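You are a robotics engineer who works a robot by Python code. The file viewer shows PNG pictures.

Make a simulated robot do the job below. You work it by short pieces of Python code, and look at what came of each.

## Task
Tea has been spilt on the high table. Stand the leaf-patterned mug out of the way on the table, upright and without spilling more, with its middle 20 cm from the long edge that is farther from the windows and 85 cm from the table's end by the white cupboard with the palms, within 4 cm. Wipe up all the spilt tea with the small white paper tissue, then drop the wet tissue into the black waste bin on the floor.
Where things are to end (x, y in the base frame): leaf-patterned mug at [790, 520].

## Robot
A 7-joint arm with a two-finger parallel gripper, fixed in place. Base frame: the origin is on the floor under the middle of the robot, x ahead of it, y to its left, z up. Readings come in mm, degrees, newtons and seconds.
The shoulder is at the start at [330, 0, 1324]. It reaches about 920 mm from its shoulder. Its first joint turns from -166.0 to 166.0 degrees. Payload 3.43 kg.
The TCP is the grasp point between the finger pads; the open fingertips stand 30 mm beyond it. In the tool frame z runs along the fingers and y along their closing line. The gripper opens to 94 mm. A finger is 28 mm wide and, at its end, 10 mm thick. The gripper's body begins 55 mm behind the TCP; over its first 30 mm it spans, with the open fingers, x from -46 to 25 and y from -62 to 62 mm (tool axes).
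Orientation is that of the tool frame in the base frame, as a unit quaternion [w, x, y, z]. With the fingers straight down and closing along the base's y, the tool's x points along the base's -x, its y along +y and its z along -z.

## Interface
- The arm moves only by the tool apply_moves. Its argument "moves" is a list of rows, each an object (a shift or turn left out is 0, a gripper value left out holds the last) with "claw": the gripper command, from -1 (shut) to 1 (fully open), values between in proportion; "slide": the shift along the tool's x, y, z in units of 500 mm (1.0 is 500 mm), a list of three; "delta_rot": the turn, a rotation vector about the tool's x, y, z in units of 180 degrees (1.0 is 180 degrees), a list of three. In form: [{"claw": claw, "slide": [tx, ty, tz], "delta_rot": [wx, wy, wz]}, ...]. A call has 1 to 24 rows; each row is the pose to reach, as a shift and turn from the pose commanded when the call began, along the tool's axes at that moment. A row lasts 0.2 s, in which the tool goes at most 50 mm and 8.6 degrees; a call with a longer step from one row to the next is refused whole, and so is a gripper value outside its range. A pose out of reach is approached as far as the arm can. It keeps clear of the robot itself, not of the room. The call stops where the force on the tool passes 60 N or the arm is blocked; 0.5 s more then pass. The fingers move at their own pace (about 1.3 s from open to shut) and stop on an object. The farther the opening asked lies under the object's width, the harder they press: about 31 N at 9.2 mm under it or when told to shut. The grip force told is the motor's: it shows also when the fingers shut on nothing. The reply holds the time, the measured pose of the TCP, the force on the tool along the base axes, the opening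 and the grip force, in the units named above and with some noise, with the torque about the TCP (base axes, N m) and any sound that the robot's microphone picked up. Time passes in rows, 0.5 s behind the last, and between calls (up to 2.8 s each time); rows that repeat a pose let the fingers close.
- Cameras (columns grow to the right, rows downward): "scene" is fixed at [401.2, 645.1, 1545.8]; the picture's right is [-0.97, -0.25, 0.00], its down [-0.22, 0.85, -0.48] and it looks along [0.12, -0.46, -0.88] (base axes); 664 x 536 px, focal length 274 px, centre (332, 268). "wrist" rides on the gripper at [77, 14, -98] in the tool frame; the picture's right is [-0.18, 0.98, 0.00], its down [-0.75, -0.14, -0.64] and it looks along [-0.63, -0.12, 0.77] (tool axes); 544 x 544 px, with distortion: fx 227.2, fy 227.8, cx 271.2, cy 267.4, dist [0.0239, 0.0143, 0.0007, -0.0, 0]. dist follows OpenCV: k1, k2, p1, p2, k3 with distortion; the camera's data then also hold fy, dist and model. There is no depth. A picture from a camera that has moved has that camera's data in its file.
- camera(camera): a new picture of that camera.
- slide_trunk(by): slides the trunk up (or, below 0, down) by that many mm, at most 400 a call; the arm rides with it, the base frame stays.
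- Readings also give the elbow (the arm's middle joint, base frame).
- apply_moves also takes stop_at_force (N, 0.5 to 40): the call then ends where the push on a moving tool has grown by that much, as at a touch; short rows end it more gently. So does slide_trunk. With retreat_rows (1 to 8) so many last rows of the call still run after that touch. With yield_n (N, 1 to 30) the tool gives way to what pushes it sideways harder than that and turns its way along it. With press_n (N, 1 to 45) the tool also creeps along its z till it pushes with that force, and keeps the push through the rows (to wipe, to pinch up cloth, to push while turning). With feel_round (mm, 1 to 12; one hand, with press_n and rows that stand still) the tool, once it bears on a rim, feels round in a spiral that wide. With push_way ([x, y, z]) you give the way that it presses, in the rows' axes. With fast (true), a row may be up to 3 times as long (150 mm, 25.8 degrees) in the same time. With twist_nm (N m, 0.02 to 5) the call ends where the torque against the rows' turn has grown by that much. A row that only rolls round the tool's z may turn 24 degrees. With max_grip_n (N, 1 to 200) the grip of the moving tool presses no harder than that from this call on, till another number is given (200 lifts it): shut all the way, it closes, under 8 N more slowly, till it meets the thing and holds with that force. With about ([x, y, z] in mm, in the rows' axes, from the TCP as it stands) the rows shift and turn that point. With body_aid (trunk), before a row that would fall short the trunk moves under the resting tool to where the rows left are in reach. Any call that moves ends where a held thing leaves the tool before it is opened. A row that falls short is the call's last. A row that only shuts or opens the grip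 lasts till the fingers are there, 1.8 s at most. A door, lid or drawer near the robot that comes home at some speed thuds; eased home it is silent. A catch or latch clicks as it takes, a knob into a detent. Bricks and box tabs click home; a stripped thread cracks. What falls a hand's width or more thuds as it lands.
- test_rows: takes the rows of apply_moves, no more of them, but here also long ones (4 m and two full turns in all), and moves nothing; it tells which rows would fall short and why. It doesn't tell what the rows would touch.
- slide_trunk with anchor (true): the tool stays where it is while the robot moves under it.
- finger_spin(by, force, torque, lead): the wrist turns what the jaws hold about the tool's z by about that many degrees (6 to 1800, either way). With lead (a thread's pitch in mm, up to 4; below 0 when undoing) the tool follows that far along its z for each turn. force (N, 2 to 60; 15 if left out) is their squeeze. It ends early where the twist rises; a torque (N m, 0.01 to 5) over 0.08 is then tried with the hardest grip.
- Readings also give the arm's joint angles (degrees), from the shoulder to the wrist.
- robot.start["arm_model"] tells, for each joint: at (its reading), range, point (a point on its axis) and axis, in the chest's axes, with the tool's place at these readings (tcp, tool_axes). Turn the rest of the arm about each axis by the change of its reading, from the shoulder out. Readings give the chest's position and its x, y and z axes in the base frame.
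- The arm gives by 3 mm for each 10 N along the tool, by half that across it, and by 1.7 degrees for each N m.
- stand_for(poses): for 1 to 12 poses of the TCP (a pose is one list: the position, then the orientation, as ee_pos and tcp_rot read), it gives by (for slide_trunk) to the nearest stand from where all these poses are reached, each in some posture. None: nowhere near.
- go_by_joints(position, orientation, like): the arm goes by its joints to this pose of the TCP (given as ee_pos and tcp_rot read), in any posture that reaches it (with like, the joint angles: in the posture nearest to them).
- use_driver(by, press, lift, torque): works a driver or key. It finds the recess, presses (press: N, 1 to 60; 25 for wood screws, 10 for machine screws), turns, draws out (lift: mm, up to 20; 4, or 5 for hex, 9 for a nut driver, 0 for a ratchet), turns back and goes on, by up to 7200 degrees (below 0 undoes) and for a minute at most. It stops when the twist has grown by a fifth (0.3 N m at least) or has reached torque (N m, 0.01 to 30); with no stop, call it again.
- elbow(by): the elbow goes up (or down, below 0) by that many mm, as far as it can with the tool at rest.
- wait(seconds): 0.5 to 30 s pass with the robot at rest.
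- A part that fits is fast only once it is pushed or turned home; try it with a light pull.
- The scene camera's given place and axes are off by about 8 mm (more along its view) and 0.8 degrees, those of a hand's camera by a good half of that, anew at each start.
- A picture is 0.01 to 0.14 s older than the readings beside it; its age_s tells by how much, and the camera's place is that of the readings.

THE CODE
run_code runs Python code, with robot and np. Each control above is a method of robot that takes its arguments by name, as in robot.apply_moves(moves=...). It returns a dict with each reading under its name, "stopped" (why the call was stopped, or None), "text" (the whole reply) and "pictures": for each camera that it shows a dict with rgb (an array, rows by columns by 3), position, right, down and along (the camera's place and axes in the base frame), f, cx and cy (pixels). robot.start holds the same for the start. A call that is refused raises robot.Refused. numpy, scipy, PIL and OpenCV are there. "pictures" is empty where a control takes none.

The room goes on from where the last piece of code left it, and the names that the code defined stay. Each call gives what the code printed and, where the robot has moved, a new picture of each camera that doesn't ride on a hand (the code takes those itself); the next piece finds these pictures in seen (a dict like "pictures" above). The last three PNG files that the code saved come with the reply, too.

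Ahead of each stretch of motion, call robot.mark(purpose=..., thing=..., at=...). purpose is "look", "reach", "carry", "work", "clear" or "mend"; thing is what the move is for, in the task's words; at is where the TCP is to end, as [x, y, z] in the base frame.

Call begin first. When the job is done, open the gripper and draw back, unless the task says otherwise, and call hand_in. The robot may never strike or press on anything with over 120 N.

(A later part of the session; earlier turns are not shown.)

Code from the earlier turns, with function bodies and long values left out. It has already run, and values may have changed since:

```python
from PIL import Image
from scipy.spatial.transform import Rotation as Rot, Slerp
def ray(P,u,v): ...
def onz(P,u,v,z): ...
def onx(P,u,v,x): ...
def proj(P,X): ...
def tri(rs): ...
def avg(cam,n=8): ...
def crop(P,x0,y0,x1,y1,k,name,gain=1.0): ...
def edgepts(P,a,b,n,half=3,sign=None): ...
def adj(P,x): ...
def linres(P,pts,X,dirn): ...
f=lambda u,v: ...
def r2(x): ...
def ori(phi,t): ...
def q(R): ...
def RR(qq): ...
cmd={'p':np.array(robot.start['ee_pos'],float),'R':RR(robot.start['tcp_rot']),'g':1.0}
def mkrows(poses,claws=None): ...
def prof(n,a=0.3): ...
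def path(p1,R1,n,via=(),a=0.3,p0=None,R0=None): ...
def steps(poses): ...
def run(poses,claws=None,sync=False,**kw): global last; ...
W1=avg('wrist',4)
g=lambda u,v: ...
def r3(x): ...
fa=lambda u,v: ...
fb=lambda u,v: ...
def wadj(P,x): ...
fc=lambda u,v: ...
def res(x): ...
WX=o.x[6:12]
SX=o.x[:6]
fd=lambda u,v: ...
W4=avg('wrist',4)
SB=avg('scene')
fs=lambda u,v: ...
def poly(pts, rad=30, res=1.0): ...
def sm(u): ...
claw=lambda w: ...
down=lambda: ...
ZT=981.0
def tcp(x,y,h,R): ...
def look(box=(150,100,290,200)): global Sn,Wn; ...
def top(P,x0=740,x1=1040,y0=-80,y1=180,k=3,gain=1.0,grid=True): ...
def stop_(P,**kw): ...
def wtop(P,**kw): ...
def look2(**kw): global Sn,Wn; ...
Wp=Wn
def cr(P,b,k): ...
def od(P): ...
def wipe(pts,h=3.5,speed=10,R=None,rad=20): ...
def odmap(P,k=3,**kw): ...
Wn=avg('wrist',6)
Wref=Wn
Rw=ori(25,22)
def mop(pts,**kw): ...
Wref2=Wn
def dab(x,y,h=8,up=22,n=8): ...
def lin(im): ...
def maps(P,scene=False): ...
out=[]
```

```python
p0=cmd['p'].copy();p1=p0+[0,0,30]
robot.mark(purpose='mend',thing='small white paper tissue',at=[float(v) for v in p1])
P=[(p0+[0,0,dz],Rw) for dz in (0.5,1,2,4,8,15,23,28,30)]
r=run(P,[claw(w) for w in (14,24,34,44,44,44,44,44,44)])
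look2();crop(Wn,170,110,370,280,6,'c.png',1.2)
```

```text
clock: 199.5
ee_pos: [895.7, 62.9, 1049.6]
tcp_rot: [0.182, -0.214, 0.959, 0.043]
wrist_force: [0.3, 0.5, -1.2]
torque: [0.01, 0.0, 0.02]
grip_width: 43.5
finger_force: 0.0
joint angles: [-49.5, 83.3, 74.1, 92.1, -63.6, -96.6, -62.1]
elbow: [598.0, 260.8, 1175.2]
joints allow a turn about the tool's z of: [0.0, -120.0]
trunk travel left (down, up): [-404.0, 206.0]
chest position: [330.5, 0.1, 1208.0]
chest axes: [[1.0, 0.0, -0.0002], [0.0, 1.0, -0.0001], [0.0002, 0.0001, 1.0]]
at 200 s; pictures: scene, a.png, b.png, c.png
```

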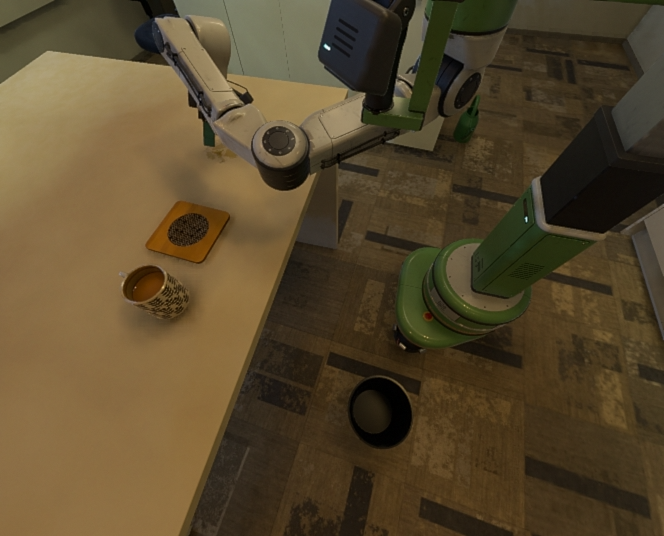

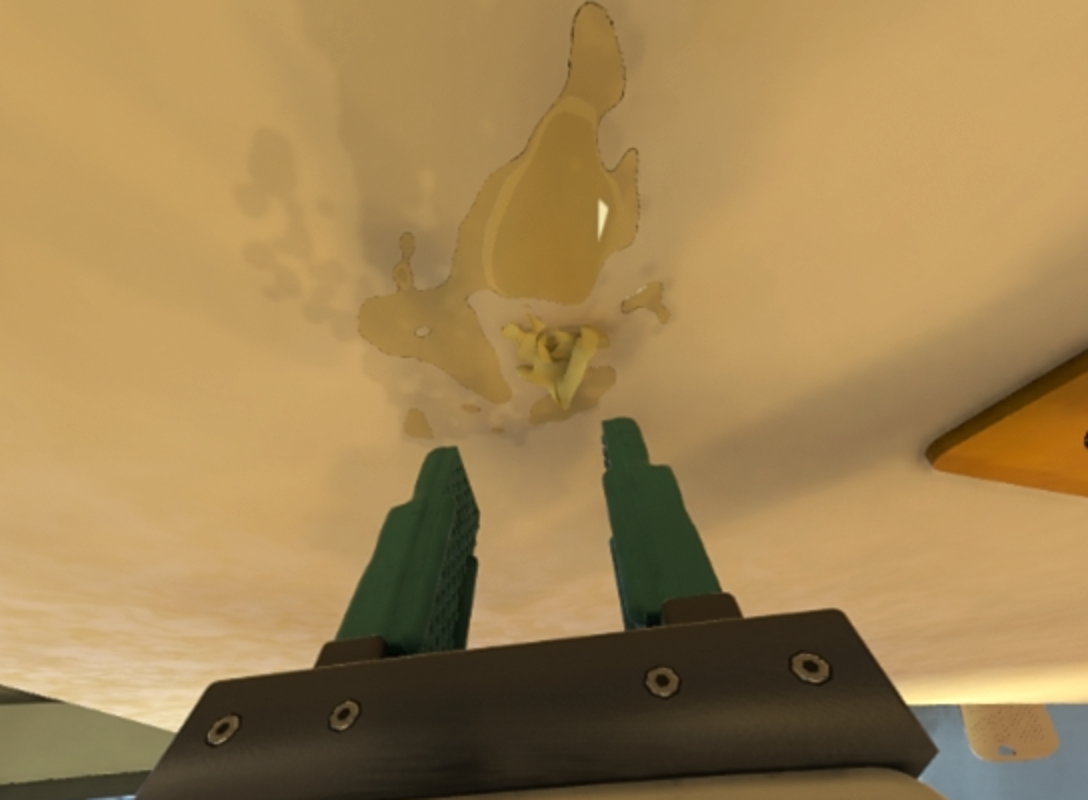

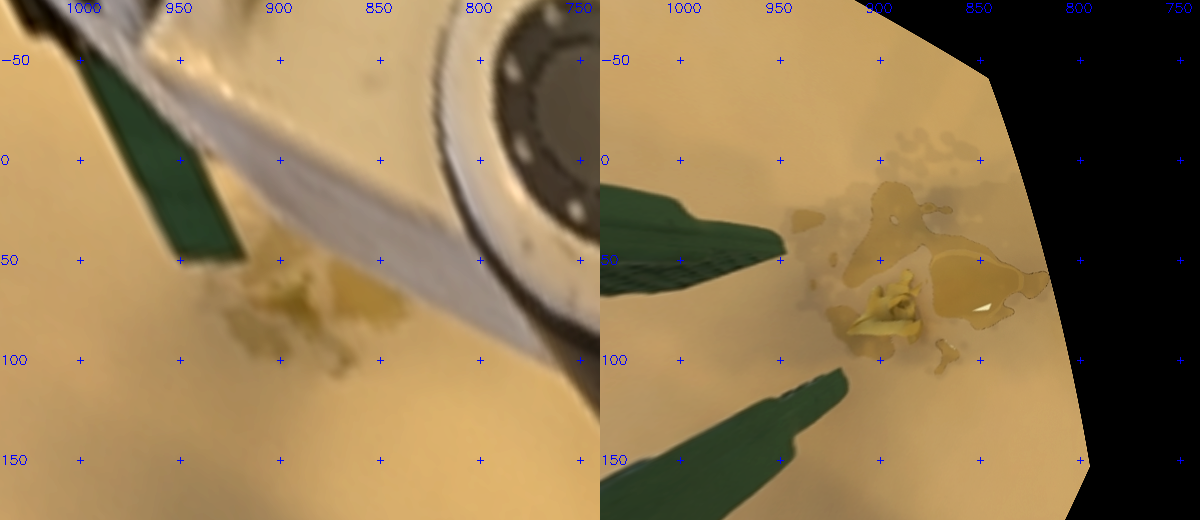

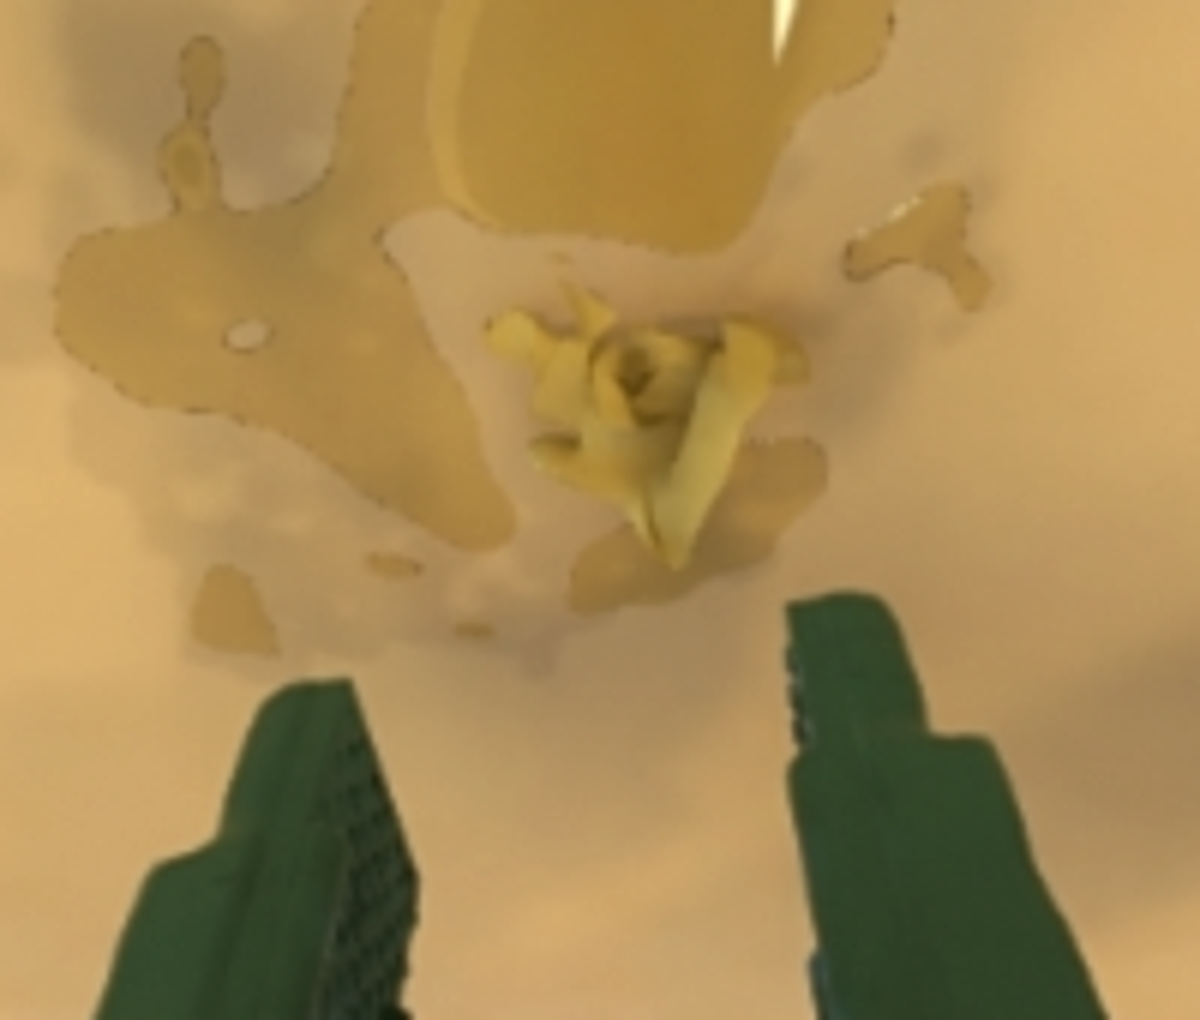

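```python
Wa=Wn
last=robot.wait(seconds=15)
Wb=avg('wrist',6)
b=(170,40,350,230)
Image.fromarray(np.hstack([cr(Wa,b,4),cr(Wb,b,4)])).save('a.png')
crop(Wb,240,145,320,215,14,'c.png',1.25)
def vol(P,thr=.35):
    im,aG,aB,ok=maps(P);m=ok&(aB>thr);m[:70]=False;m[195:]=False;m[:,:80]=False;m[:,245:]=False
    return int(m.sum()),float(aG[m].sum().round()),float(aB[m].sum().round())
print(vol(Wa),vol(Wb))
```

```text
(3825, 296.0, 2278.0) (3798, 305.0, 2270.0)
at 215 s; pictures: scene, a.png, c.png
```

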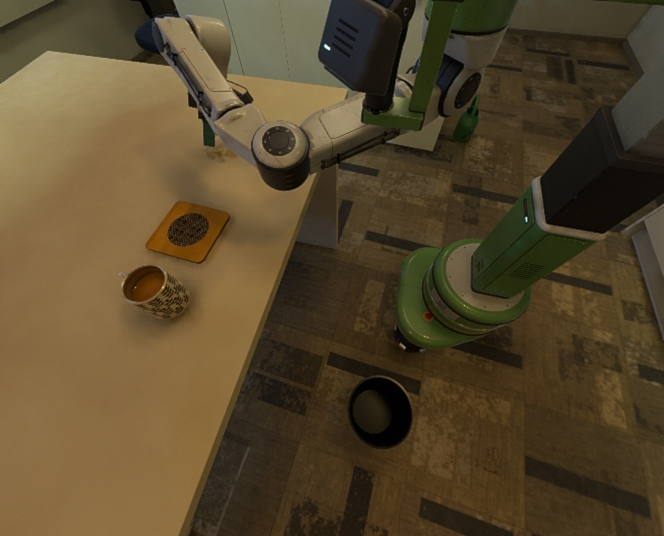

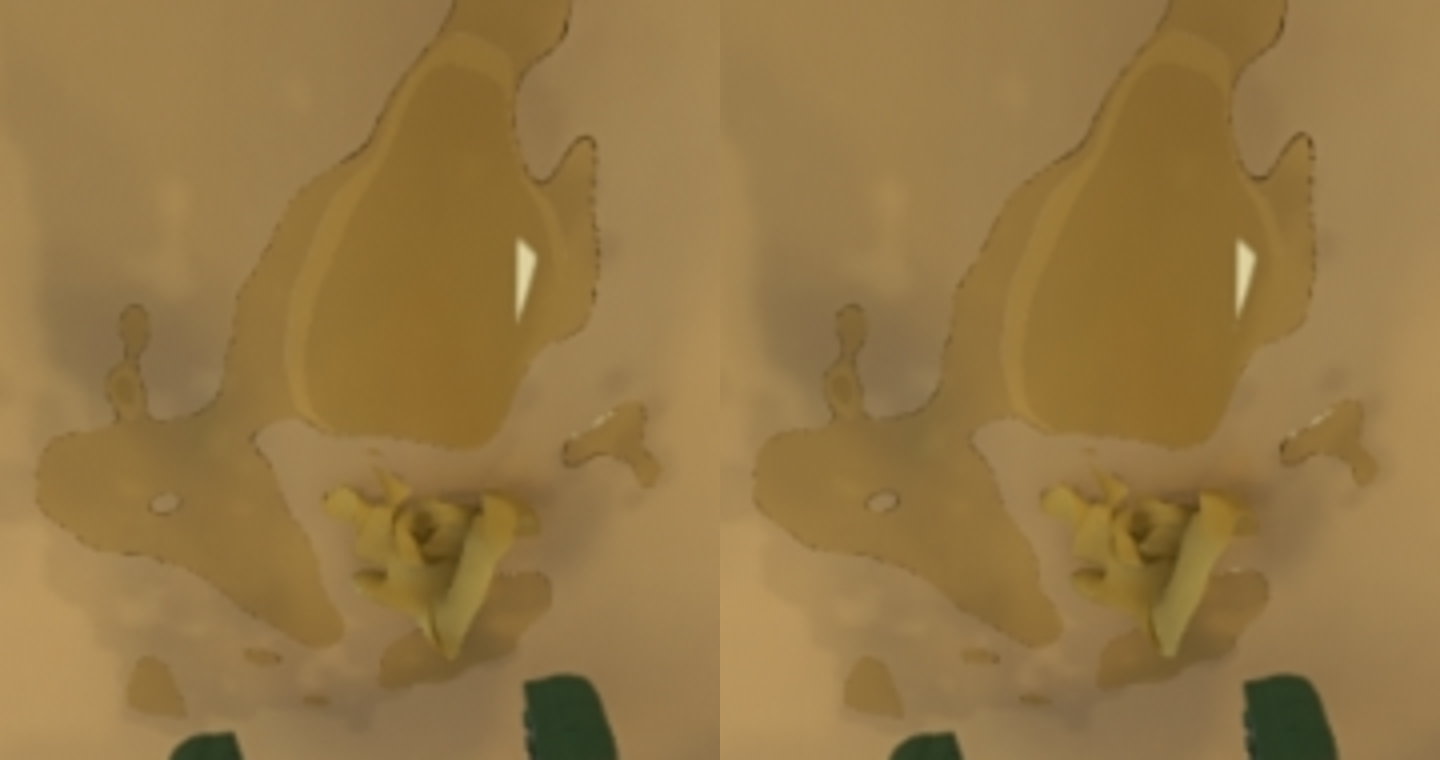

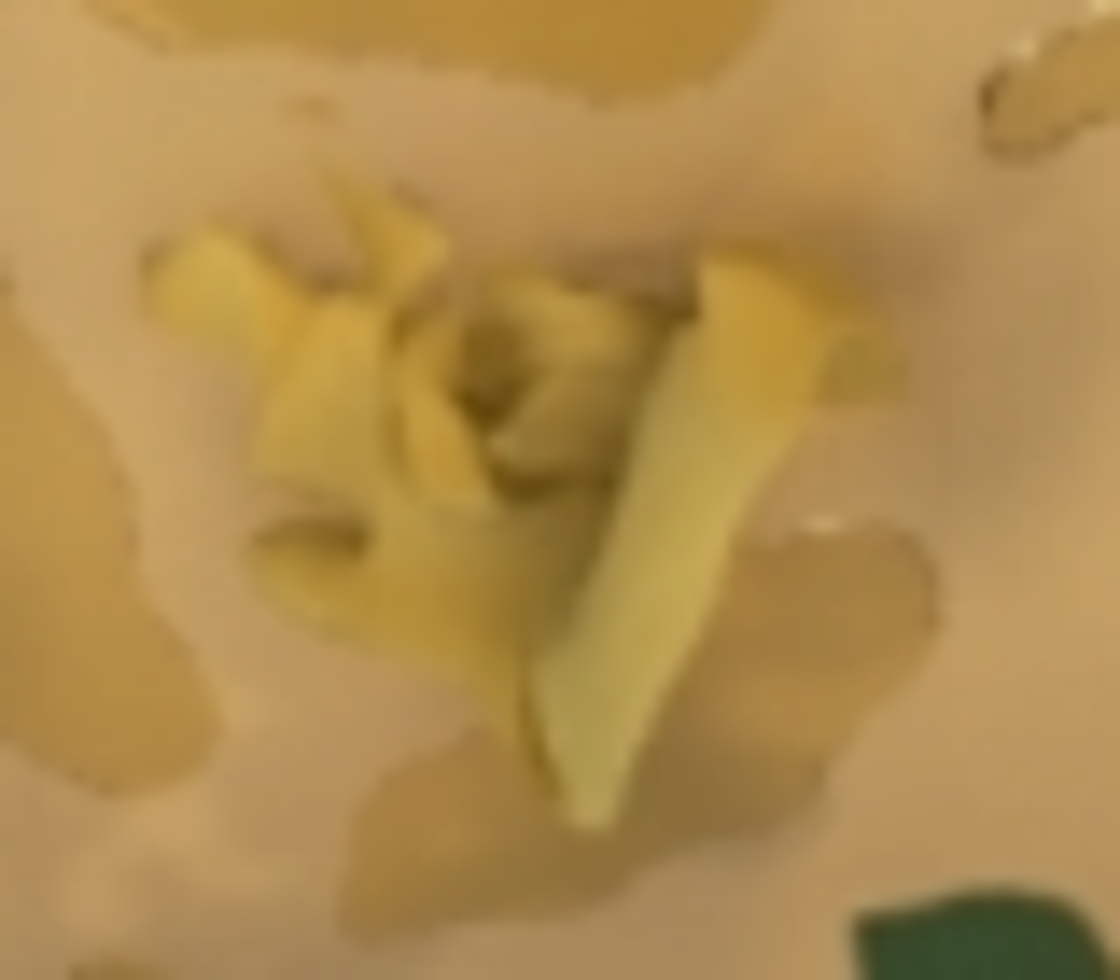

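```python
V=wadj(Wb,WX)
fw=lambda u,v:(240+u/14-.5,145+v/14-.5)
for nm,p in dict(spiral=(490,380),bulb=(210,280),corner=(380,230),flap=(790,320),ridgetop=(590,820),left=(290,570),nearbase=(560,280)).items():
    print(nm,[onz(V,*fw(*p),ZT+h)[:2].round(0) for h in (0,8,16,24)])
Sn=avg('scene',24);crop(Sn,200,138,236,166,30,'c.png',1.6)
Q=adj(Sn,SX)
for h in (8,16,24,30):
    X=onz(V,*fw(590,820),ZT+h);print(h,(proj(Q,X-[0,0,3])[0]+.5-[200,138])*30)
```

```text
spiral [array([888.,  71.]), array([883.,  69.]), array([877.,  66.]), array([871.,  64.])]
bulb [array([886.,  57.]), array([880.,  55.]), array([874.,  54.]), array([869.,  52.])]
corner [array([882.,  64.]), array([876.,  62.]), array([871.,  60.]), array([865.,  58.])]
flap [array([882.,  85.]), array([877.,  81.]), array([871.,  78.]), array([865.,  75.])]
ridgetop [array([915.,  85.]), array([908.,  82.]), array([900.,  79.]), array([892.,  75.])]
left [array([902.,  65.]), array([895.,  63.]), array([888.,  60.]), array([881.,  58.])]
nearbase [array([883.,  73.]), array([877.,  71.]), array([871.,  68.]), array([866.,  65.])]
8 [346.26 430.49]
16 [401.35 348.58]
24 [457.35 265.29]
30 [499.98 201.9 ]
at 215 s; pictures: c.png
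```

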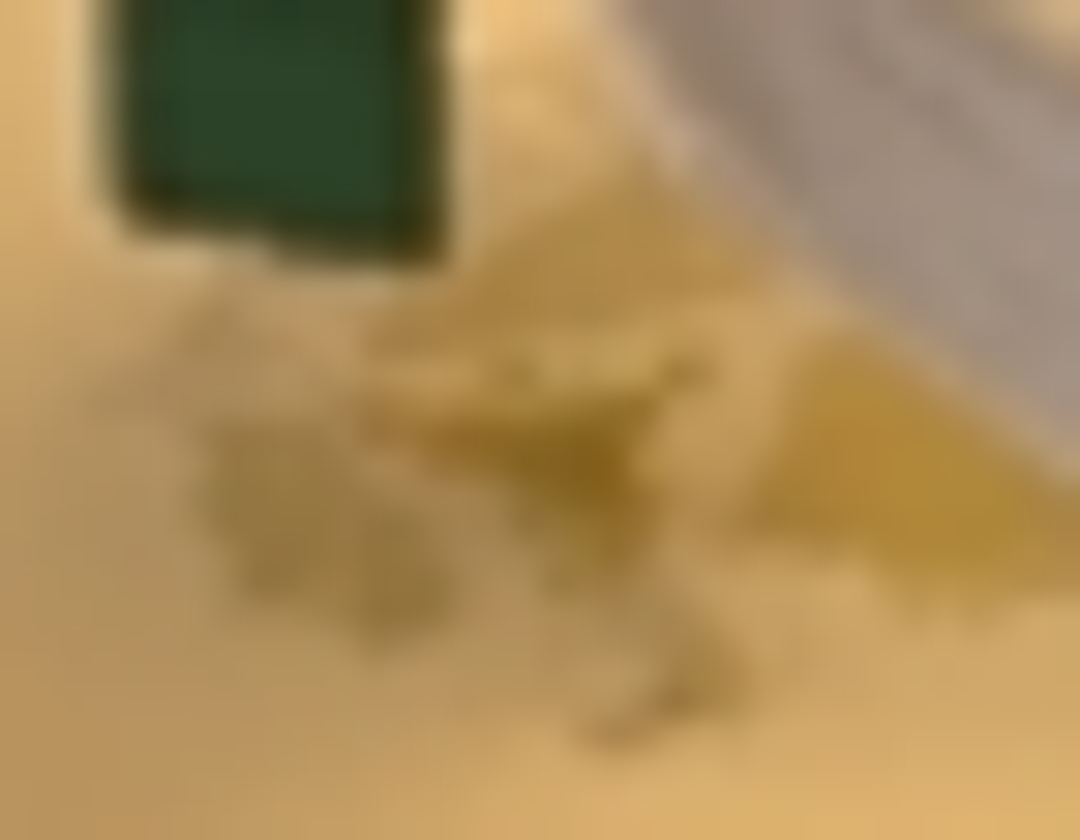

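```python
Rs=ori(12,0)
def ctr(x,y,h,R): return np.array([x,y,ZT+h])-R.apply([0,0,30])
p1=ctr(893,70,19,Rs)
P=path(p1,Rs,8,via=[ctr(895,69,40,Rs)]);print(steps(P),robot.test_rows(moves=mkrows(P))['text'])
robot.mark(purpose='mend',thing='small white paper tissue',at=[float(v) for v in ctr(893,70,2,Rs)])
r=run(P,-1.0,max_grip_n=10)
Wa=avg('wrist',4)
P=[(ctr(893,70,h,Rs),Rs) for h in (15,11,8,6,5,4,3.3,2.7,2.2,1.8)]
r=run(P,-1.0)
Wb=avg('wrist',4)
b=(190,130,350,290)
Image.fromarray(np.hstack([cr(Wa,b,4),cr(Wb,b,4)])).save('a.png')
```

```text
(np.float64(4.0559167257001985), np.float64(4.230511932683858)) every row is in reach
clock: 216.6
ee_pos: [893.5, 67.9, 1027.9]
tcp_rot: [-0.004, -0.106, 0.994, 0.0]
wrist_force: [0.3, -0.6, 0.0]
torque: [0.02, -0.03, -0.03]
grip_width: 16.3
finger_force: 0.0
joint angles: [-44.8, 82.2, 74.1, 73.0, -77.9, -103.2, -38.0]
elbow: [618.2, 232.2, 1168.8]
joints allow a turn about the tool's z of: [210.0, -130.0]
trunk travel left (down, up): [-404.0, 206.0]
chest position: [330.9, 0.1, 1208.3]
chest axes: [[1.0, 0.0, -0.0002], [0.0, 1.0, -0.0001], [0.0002, 0.0001, 1.0]]
clock: 219.5
ee_pos: [894.4, 69.2, 1011.3]
tcp_rot: [-0.005, -0.106, 0.994, -0.001]
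wrist_force: [0.1, 0.7, 2.9]
torque: [0.03, 0.03, 0.01]
grip_width: 0.0
finger_force: 10.1
joint angles: [-45.0, 80.8, 74.6, 73.1, -76.8, -102.2, -37.7]
elbow: [615.8, 234.4, 1160.6]
joints allow a turn about the tool's z of: [210.0, -140.0]
trunk travel left (down, up): [-404.0, 206.0]
chest position: [330.8, 0.1, 1208.4]
chest axes: [[1.0, 0.0, -0.0001], [0.0, 1.0, -0.0001], [0.0001, 0.0001, 1.0]]
at 220 s; pictures: scene, a.png
```

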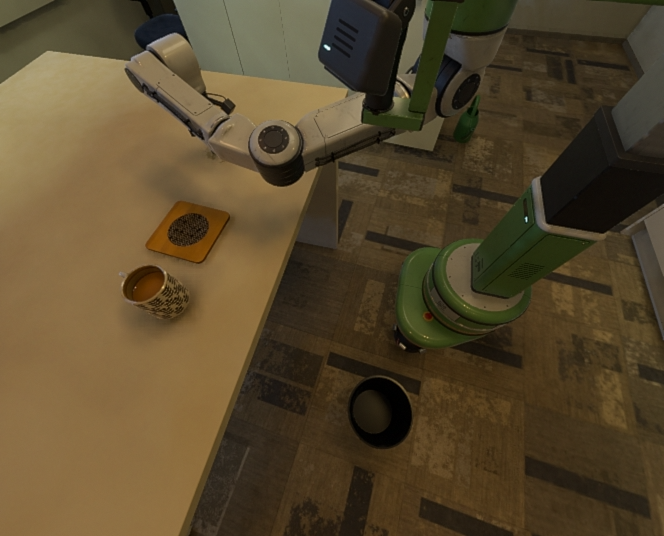

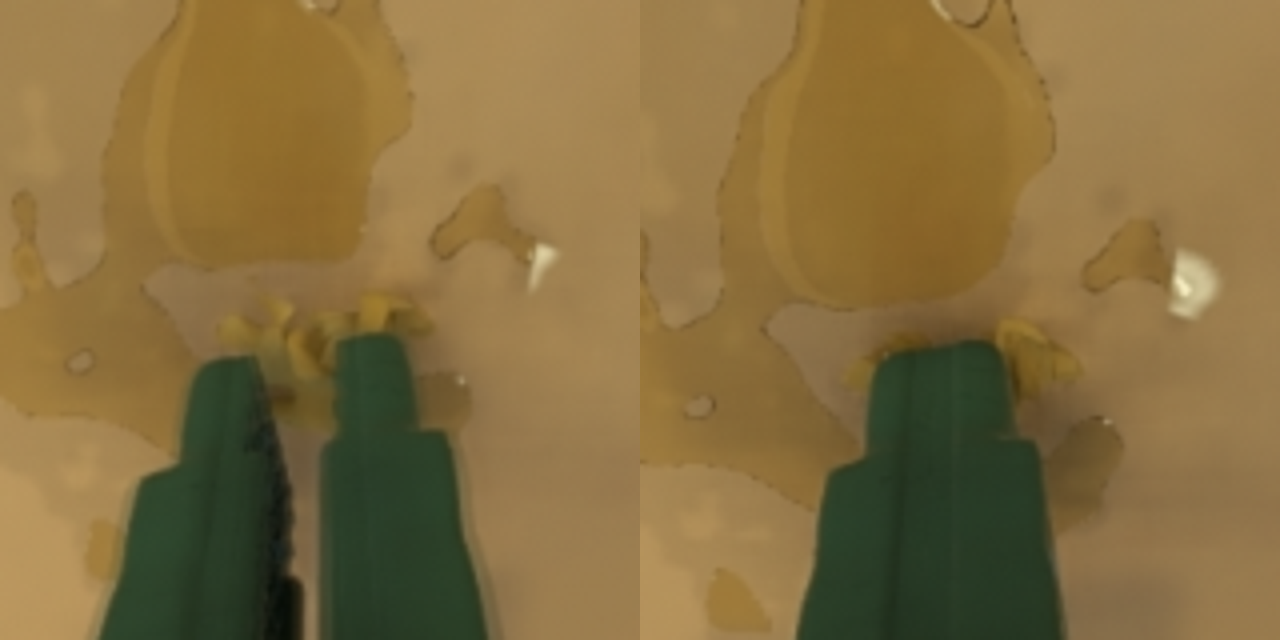

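```python
ws=[13,17,21,25,29,33,37,41,45]
r=run([(cmd['p']+[0,0,0.3],Rs)]*len(ws),[claw(w) for w in ws])
look2();crop(Wn,170,120,370,290,6,'c.png',1.2)
```

```text
clock: 222.0
ee_pos: [894.4, 69.0, 1011.0]
tcp_rot: [-0.007, -0.106, 0.994, 0.001]
wrist_force: [-0.3, -1.4, 1.9]
mean force: [-0.06, -0.54, 1.82]
torque: [0.03, 0.04, 0.04]
grip_width: 45.1
finger_force: 0.0
joint angles: [-44.8, 80.8, 74.6, 73.0, -76.7, -102.5, -37.7]
elbow: [615.8, 234.4, 1160.6]
joints allow a turn about the tool's z of: [210.0, -140.0]
trunk travel left (down, up): [-404.0, 206.0]
chest position: [330.8, 0.1, 1208.4]
chest axes: [[1.0, 0.0, -0.0002], [0.0, 1.0, -0.0001], [0.0002, 0.0001, 1.0]]
at 222 s; pictures: scene, a.png, b.png, c.png
```

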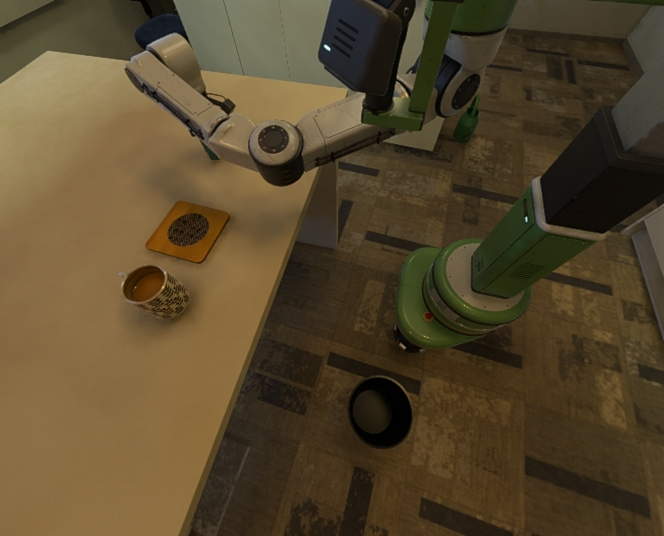

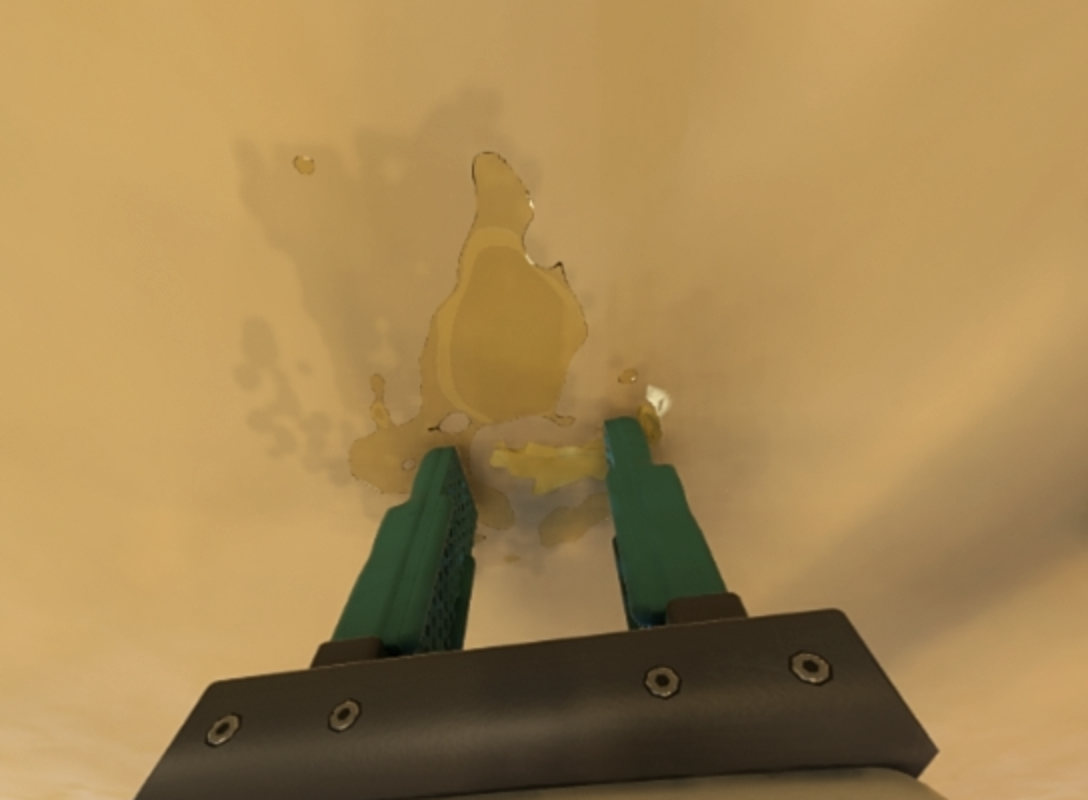

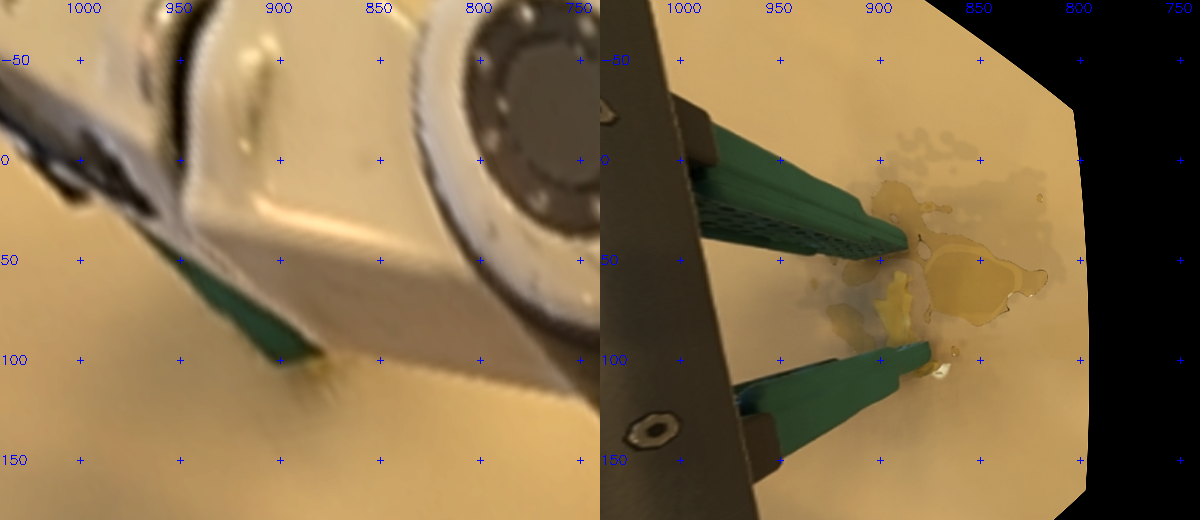

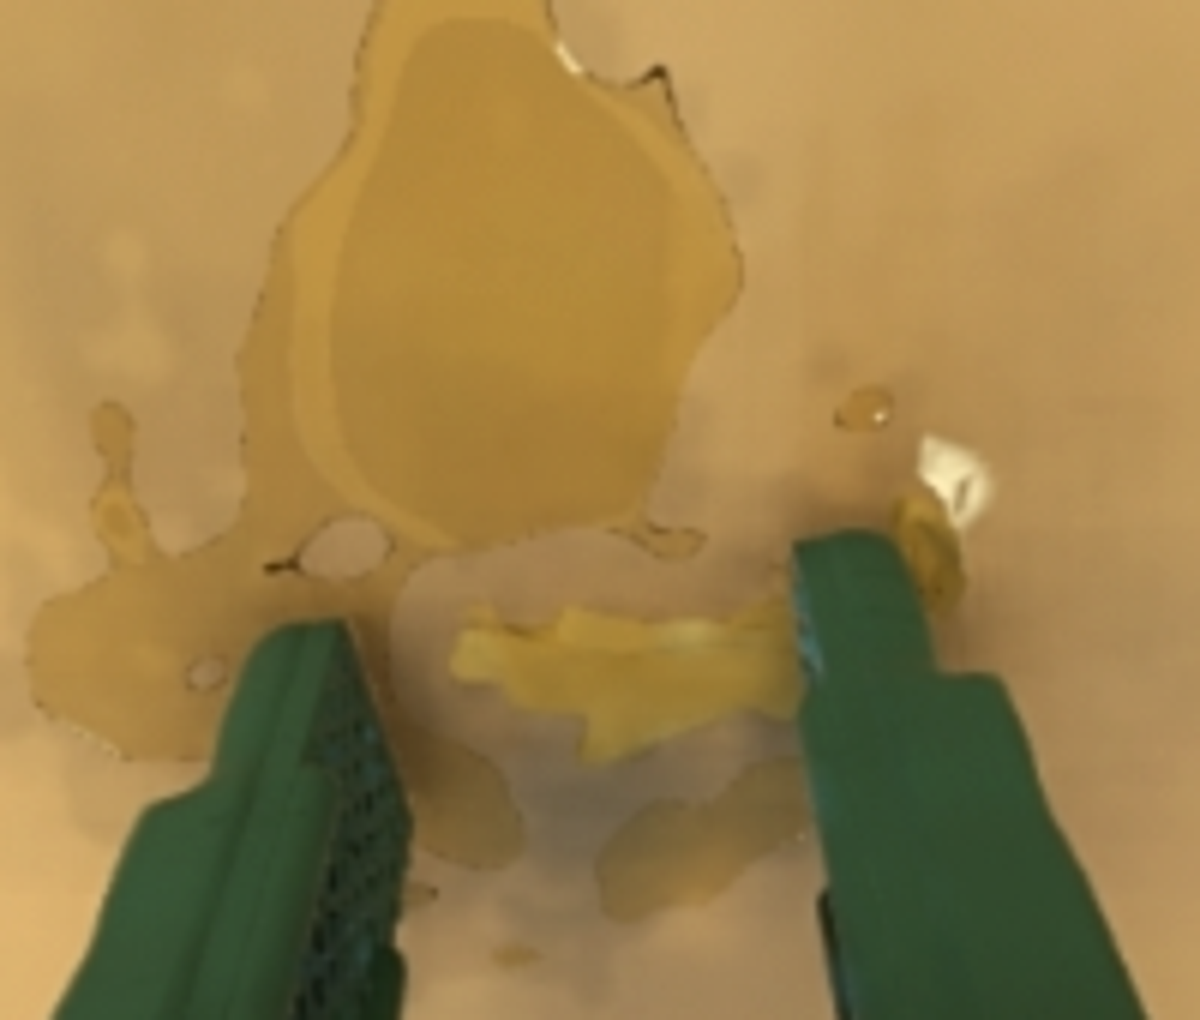

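```python
PIN=np.array([0,27.5,30])
pin=cmd['p']+cmd['R'].apply(PIN);print(pin)
Rr=Rs*Rot.from_rotvec([np.radians(2),0,0])
print((Rr.apply([0,-27.5,30])-Rr.apply(PIN)))
tgt=pin+[-42,-14,0]
ss=prof(24,.1);sl=Slerp([0,1],Rot.concatenate([Rs,Rr]))
P=[(pin+(tgt-pin)*s-sl(min(1,s*4)).apply(PIN),sl(min(1,s*4))) for s in ss]
robot.mark(purpose='work',thing='spilt tea',at=[float(v) for v in P[-1][0]])
r=run(P,claw(45),press_n=2,sync=True)
look2();crop(Wn,170,150,370,320,6,'c.png',1.2)
```

```text
[887.28  96.9  983.1 ]
[ 11.43 -53.77   1.92]
clock: 227.4
ee_pos: [851.5, 56.9, 1014.4]
tcp_rot: [-0.002, -0.108, 0.994, -0.017]
wrist_force: [1.6, -0.3, 1.3]
torque: [0.05, 0.02, -0.03]
grip_width: 45.2
finger_force: 0.0
joint angles: [-49.6, 77.9, 73.5, 84.7, -77.7, -103.8, -44.3]
elbow: [592.1, 255.1, 1143.1]
joints allow a turn about the tool's z of: [210.0, -130.0]
trunk travel left (down, up): [-404.0, 206.0]
chest position: [330.8, 0.1, 1208.3]
chest axes: [[1.0, 0.0, -0.0002], [0.0, 1.0, -0.0001], [0.0002, 0.0001, 1.0]]
(synced)
at 227 s; pictures: scene, a.png, b.png, c.png
```

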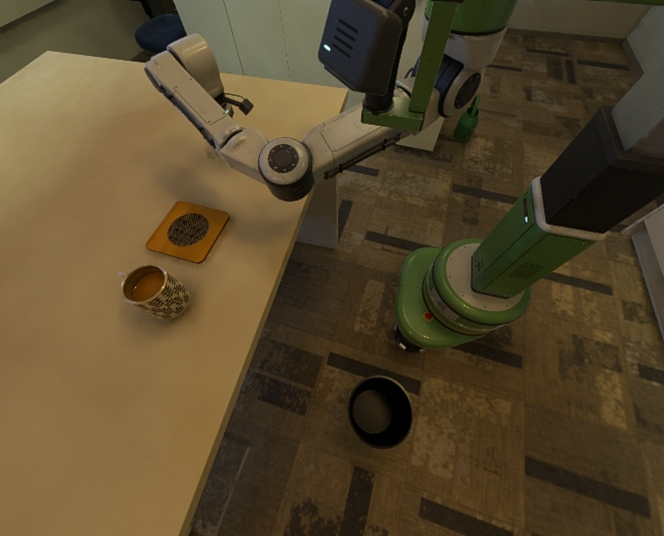

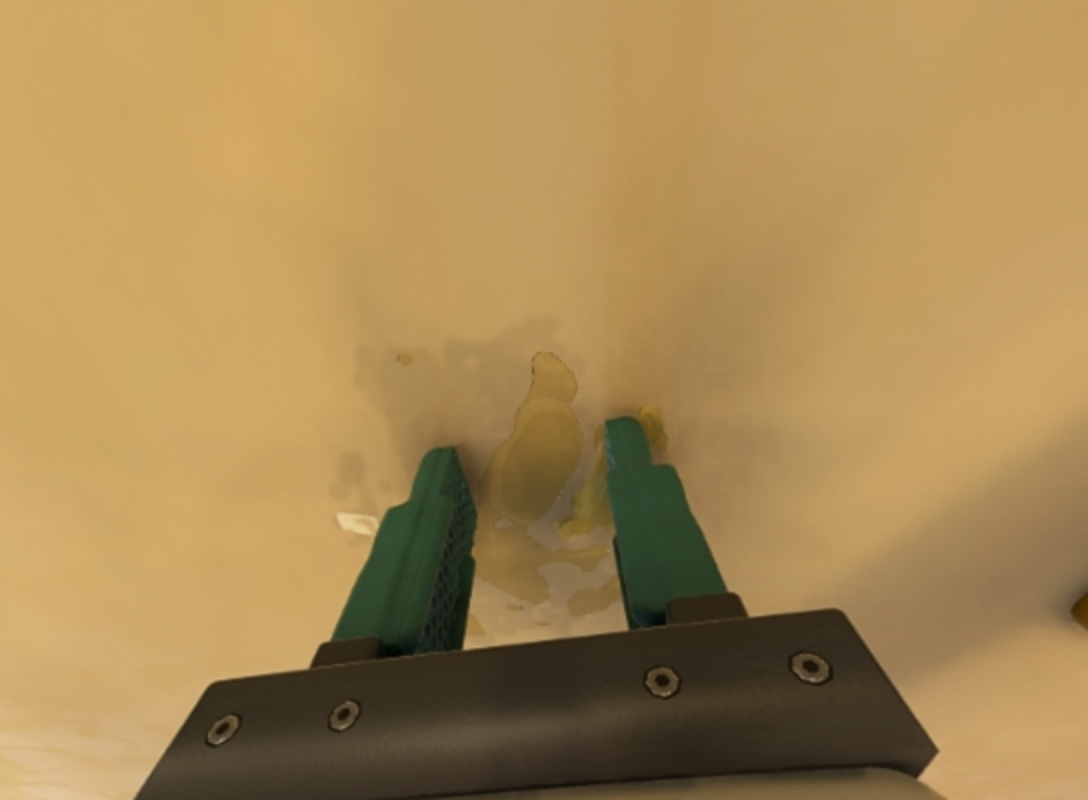

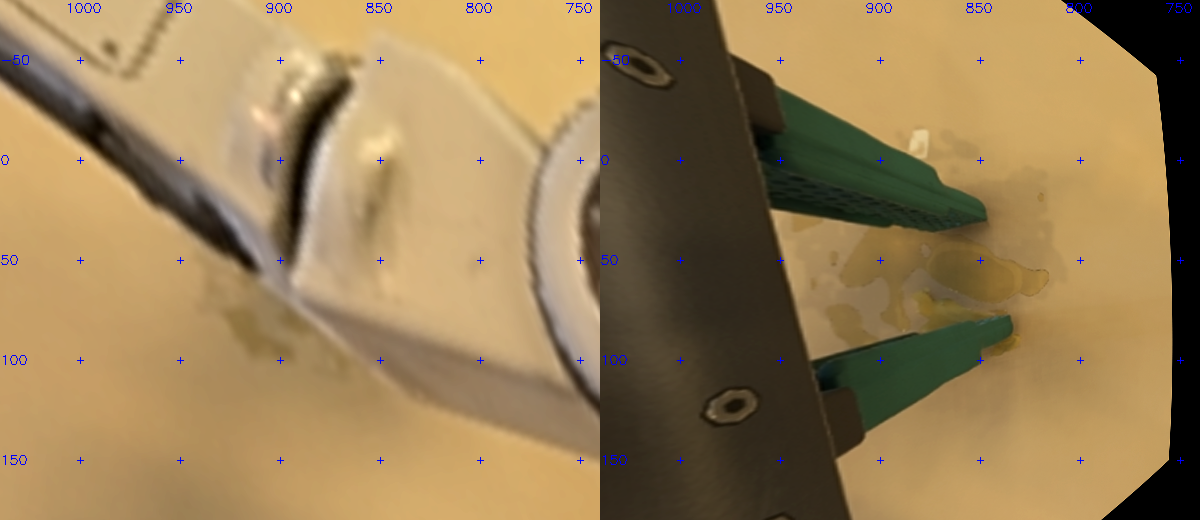

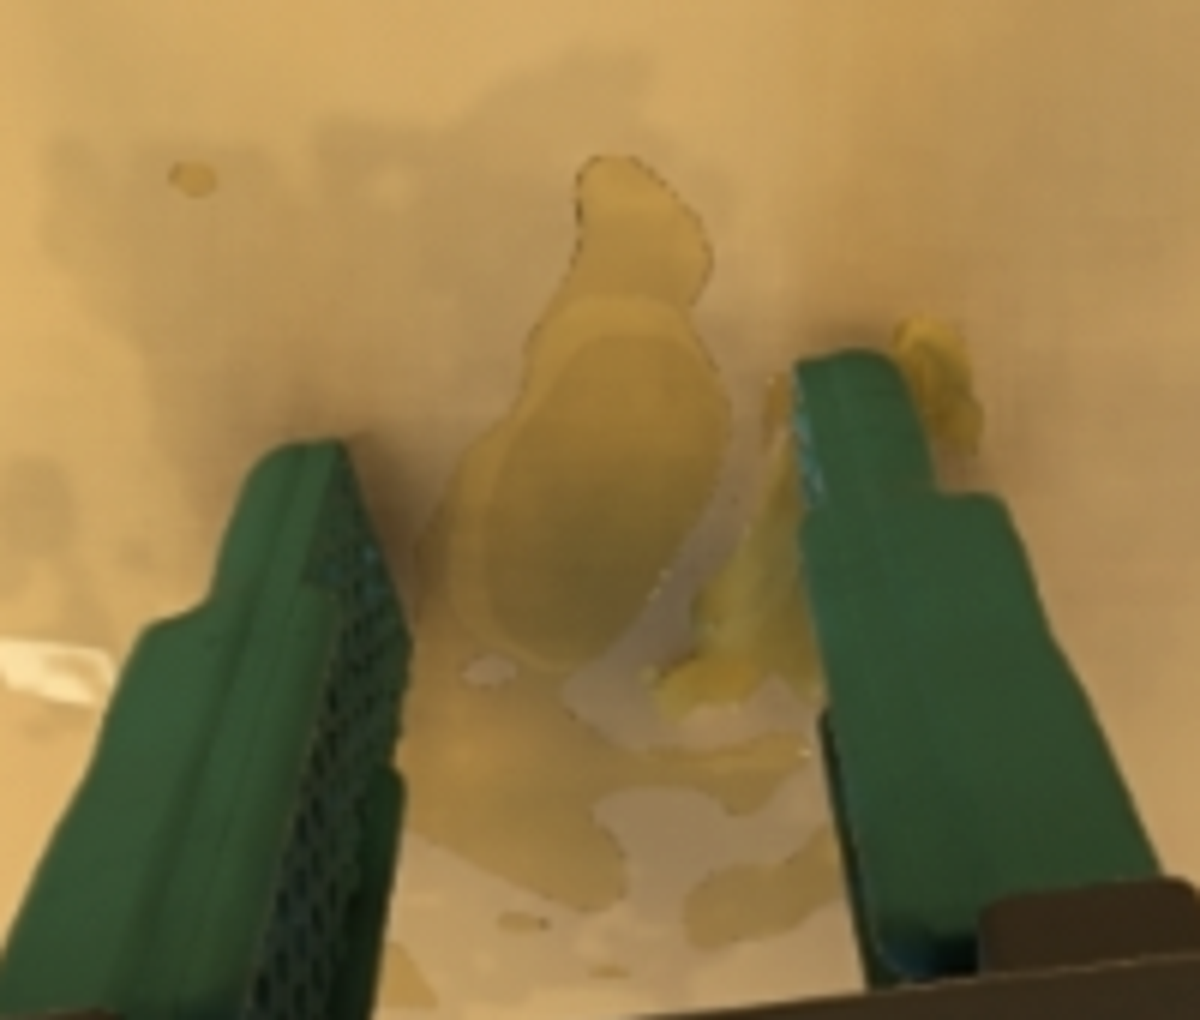

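```python
import io,contextlib
def drag(pts,speed=7,press=2,rad=10,w=45):
    R=cmd['R'];pin=cmd['p']+R.apply(PIN)
    fn,L=poly([np.r_[pin[:2],0]]+[np.r_[p,0] for p in pts],rad=rad);n=max(3,int(round(L/speed/.2)))
    XY=[fn(s*L)[:2] for s in prof(n,min(.3,2.5/n))]
    robot.mark(purpose='work',thing='spilt tea',at=[float(v) for v in np.r_[XY[-1],pin[2]]-R.apply(PIN)])
    for idx in np.array_split(np.arange(n),int(np.ceil(n/24))):
        z=cmd['p'][2];P=[(np.r_[XY[i]-R.apply(PIN)[:2],z],R) for i in idx]
        with contextlib.redirect_stdout(io.StringIO()): r=run(P,claw(w),press_n=press)
        cmd['p'][2]=r['ee_pos'][2]
        print(r['clock'],(np.array(r['ee_pos'])+RR(r['tcp_rot']).apply(PIN)).round(1),r['wrist_force'],r['stopped'])
        if r['stopped']: break
drag([(835,64),(850,54),(880,50),(905,45)],speed=6)
look2();crop(Wn,150,30,400,300,4,'c.png',1.2);print(vol(Wn))
```

```text
231.5 [839.4  61.5 982.1] [-0.6, -0.3, 1.8] None
236.0 [860.   52.5 982.4] [-0.6, 0.2, 1.9] None
240.1 [883.3  48.7 981.6] [-0.3, 0.3, 1.1] None
244.3 [905.5  45.  983.3] [-0.5, 0.1, 1.3] None
(2803, 326.0, 1612.0)
at 244 s; pictures: scene, a.png, b.png, c.png
```

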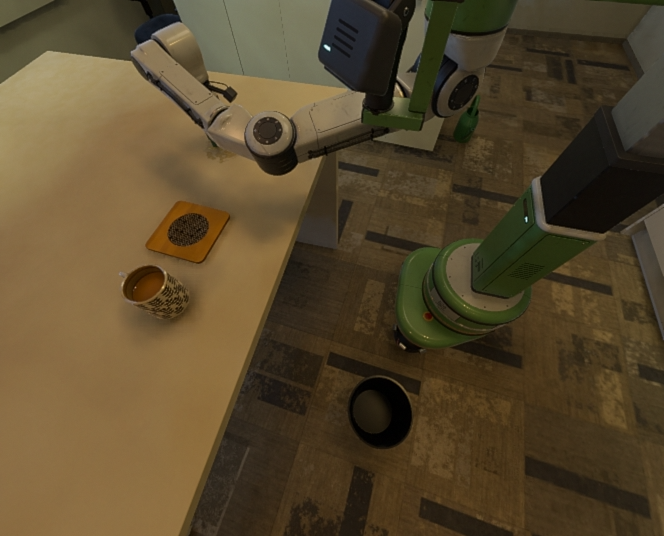

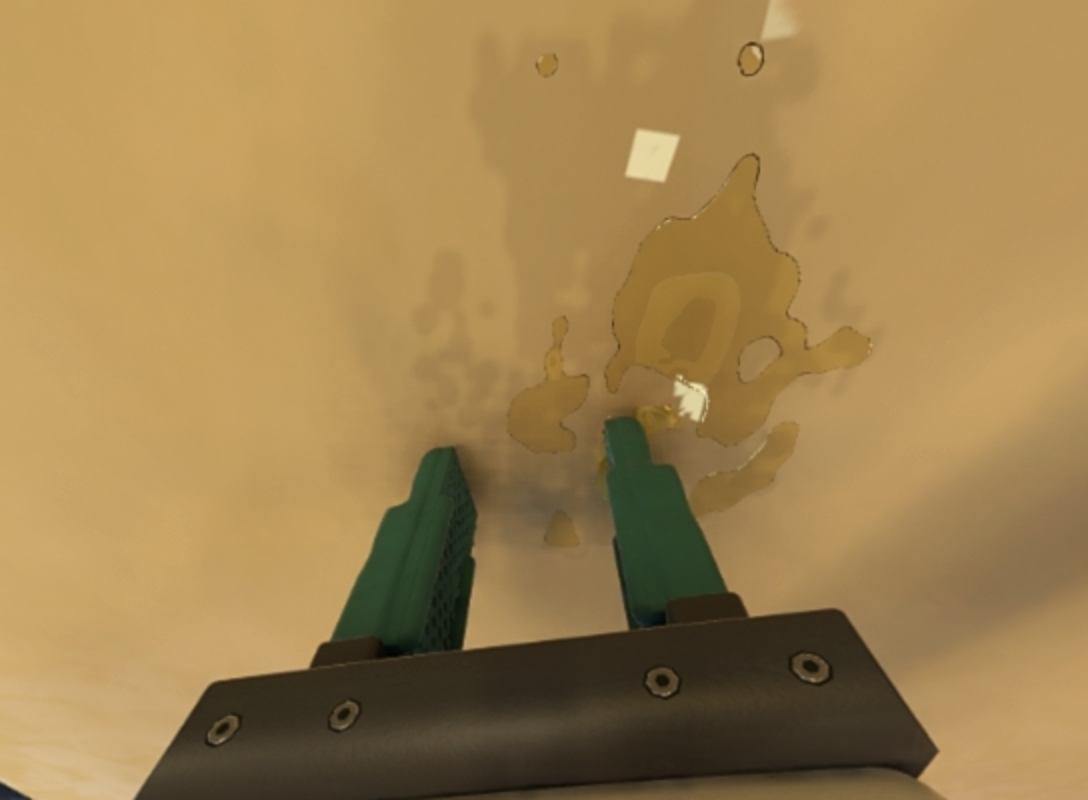

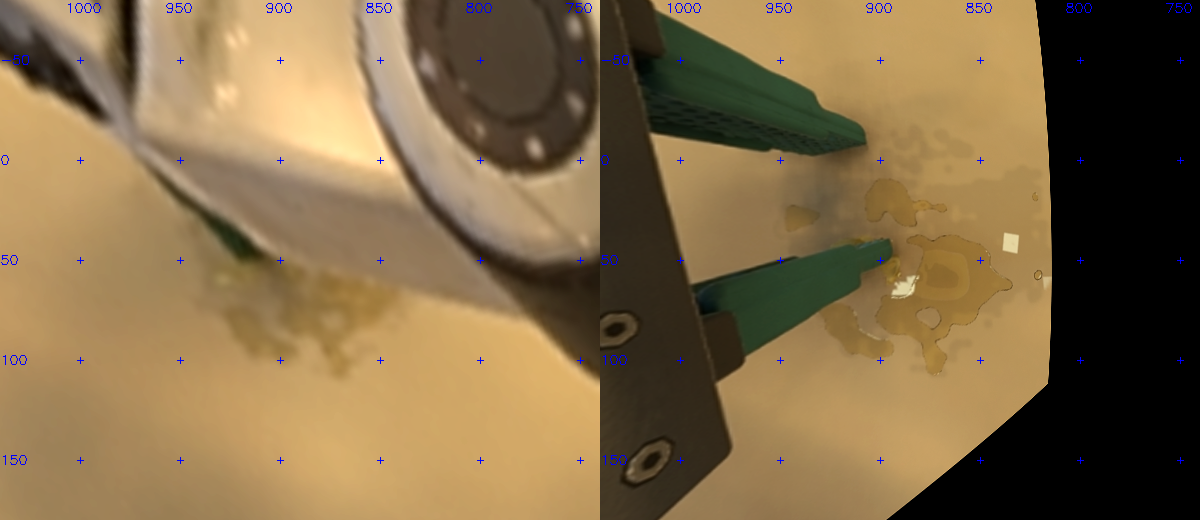

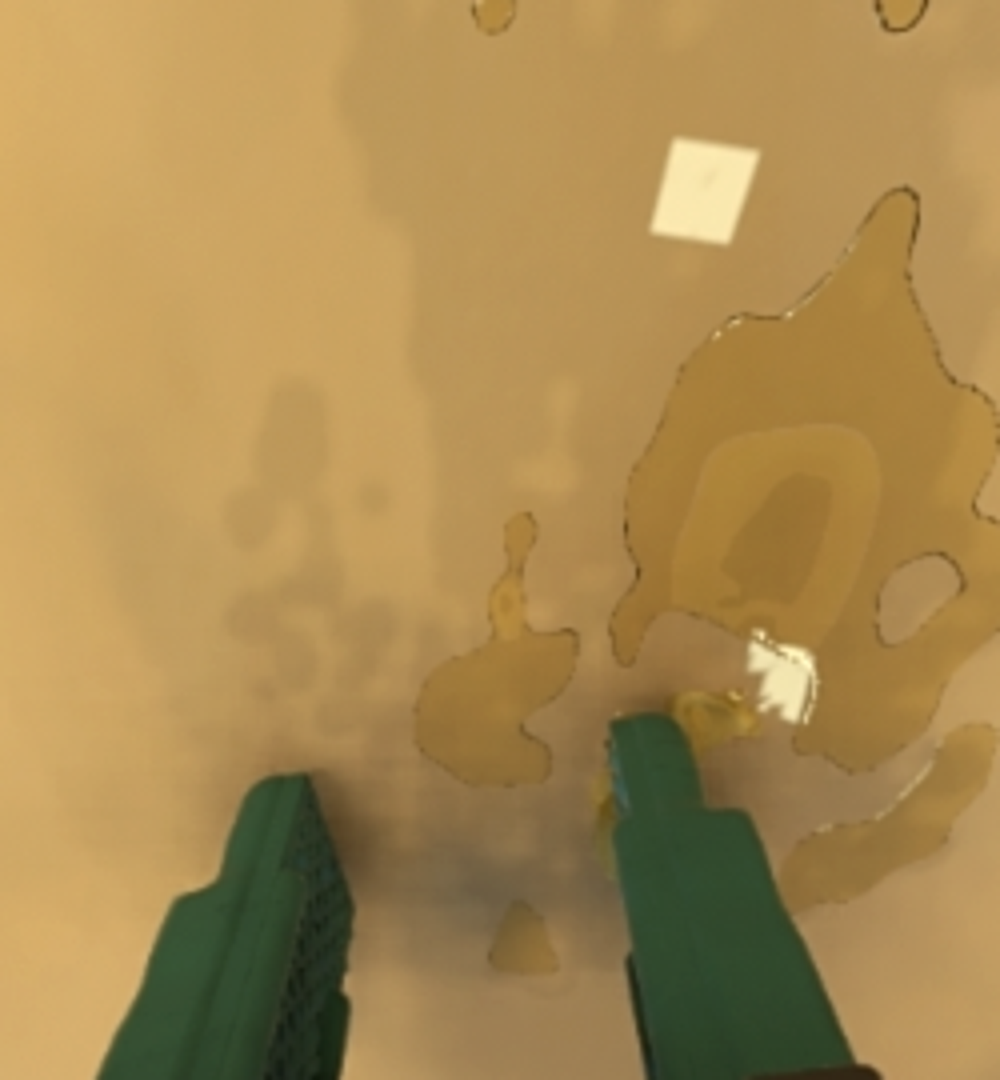

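```python
drag([(940,30),(900,19),(872,24),(852,50),(870,62),(900,72)],speed=7,rad=6)
look2();crop(Wn,130,30,420,300,4,'c.png',1.2);print(vol(Wn))
```

```text
249.3 [934.   32.1 983.8] [-0.9, 0.2, 0.2] None
254.1 [912.9  22.4 981.5] [-0.2, 0.3, 1.4] None
258.9 [881.6  21.8 981.8] [1.3, 0.6, 1.8] None
263.7 [857.9  41.5 984. ] [1.6, -0.4, 3.0] None
268.5 [871.4  61.3 981.3] [-0.8, -0.4, 3.3] None
273.3 [899.9  71.  982.3] [-1.0, -0.6, 1.6] None
(2312, 234.0, 1289.0)
at 273 s; pictures: scene, a.png, b.png, c.png
```

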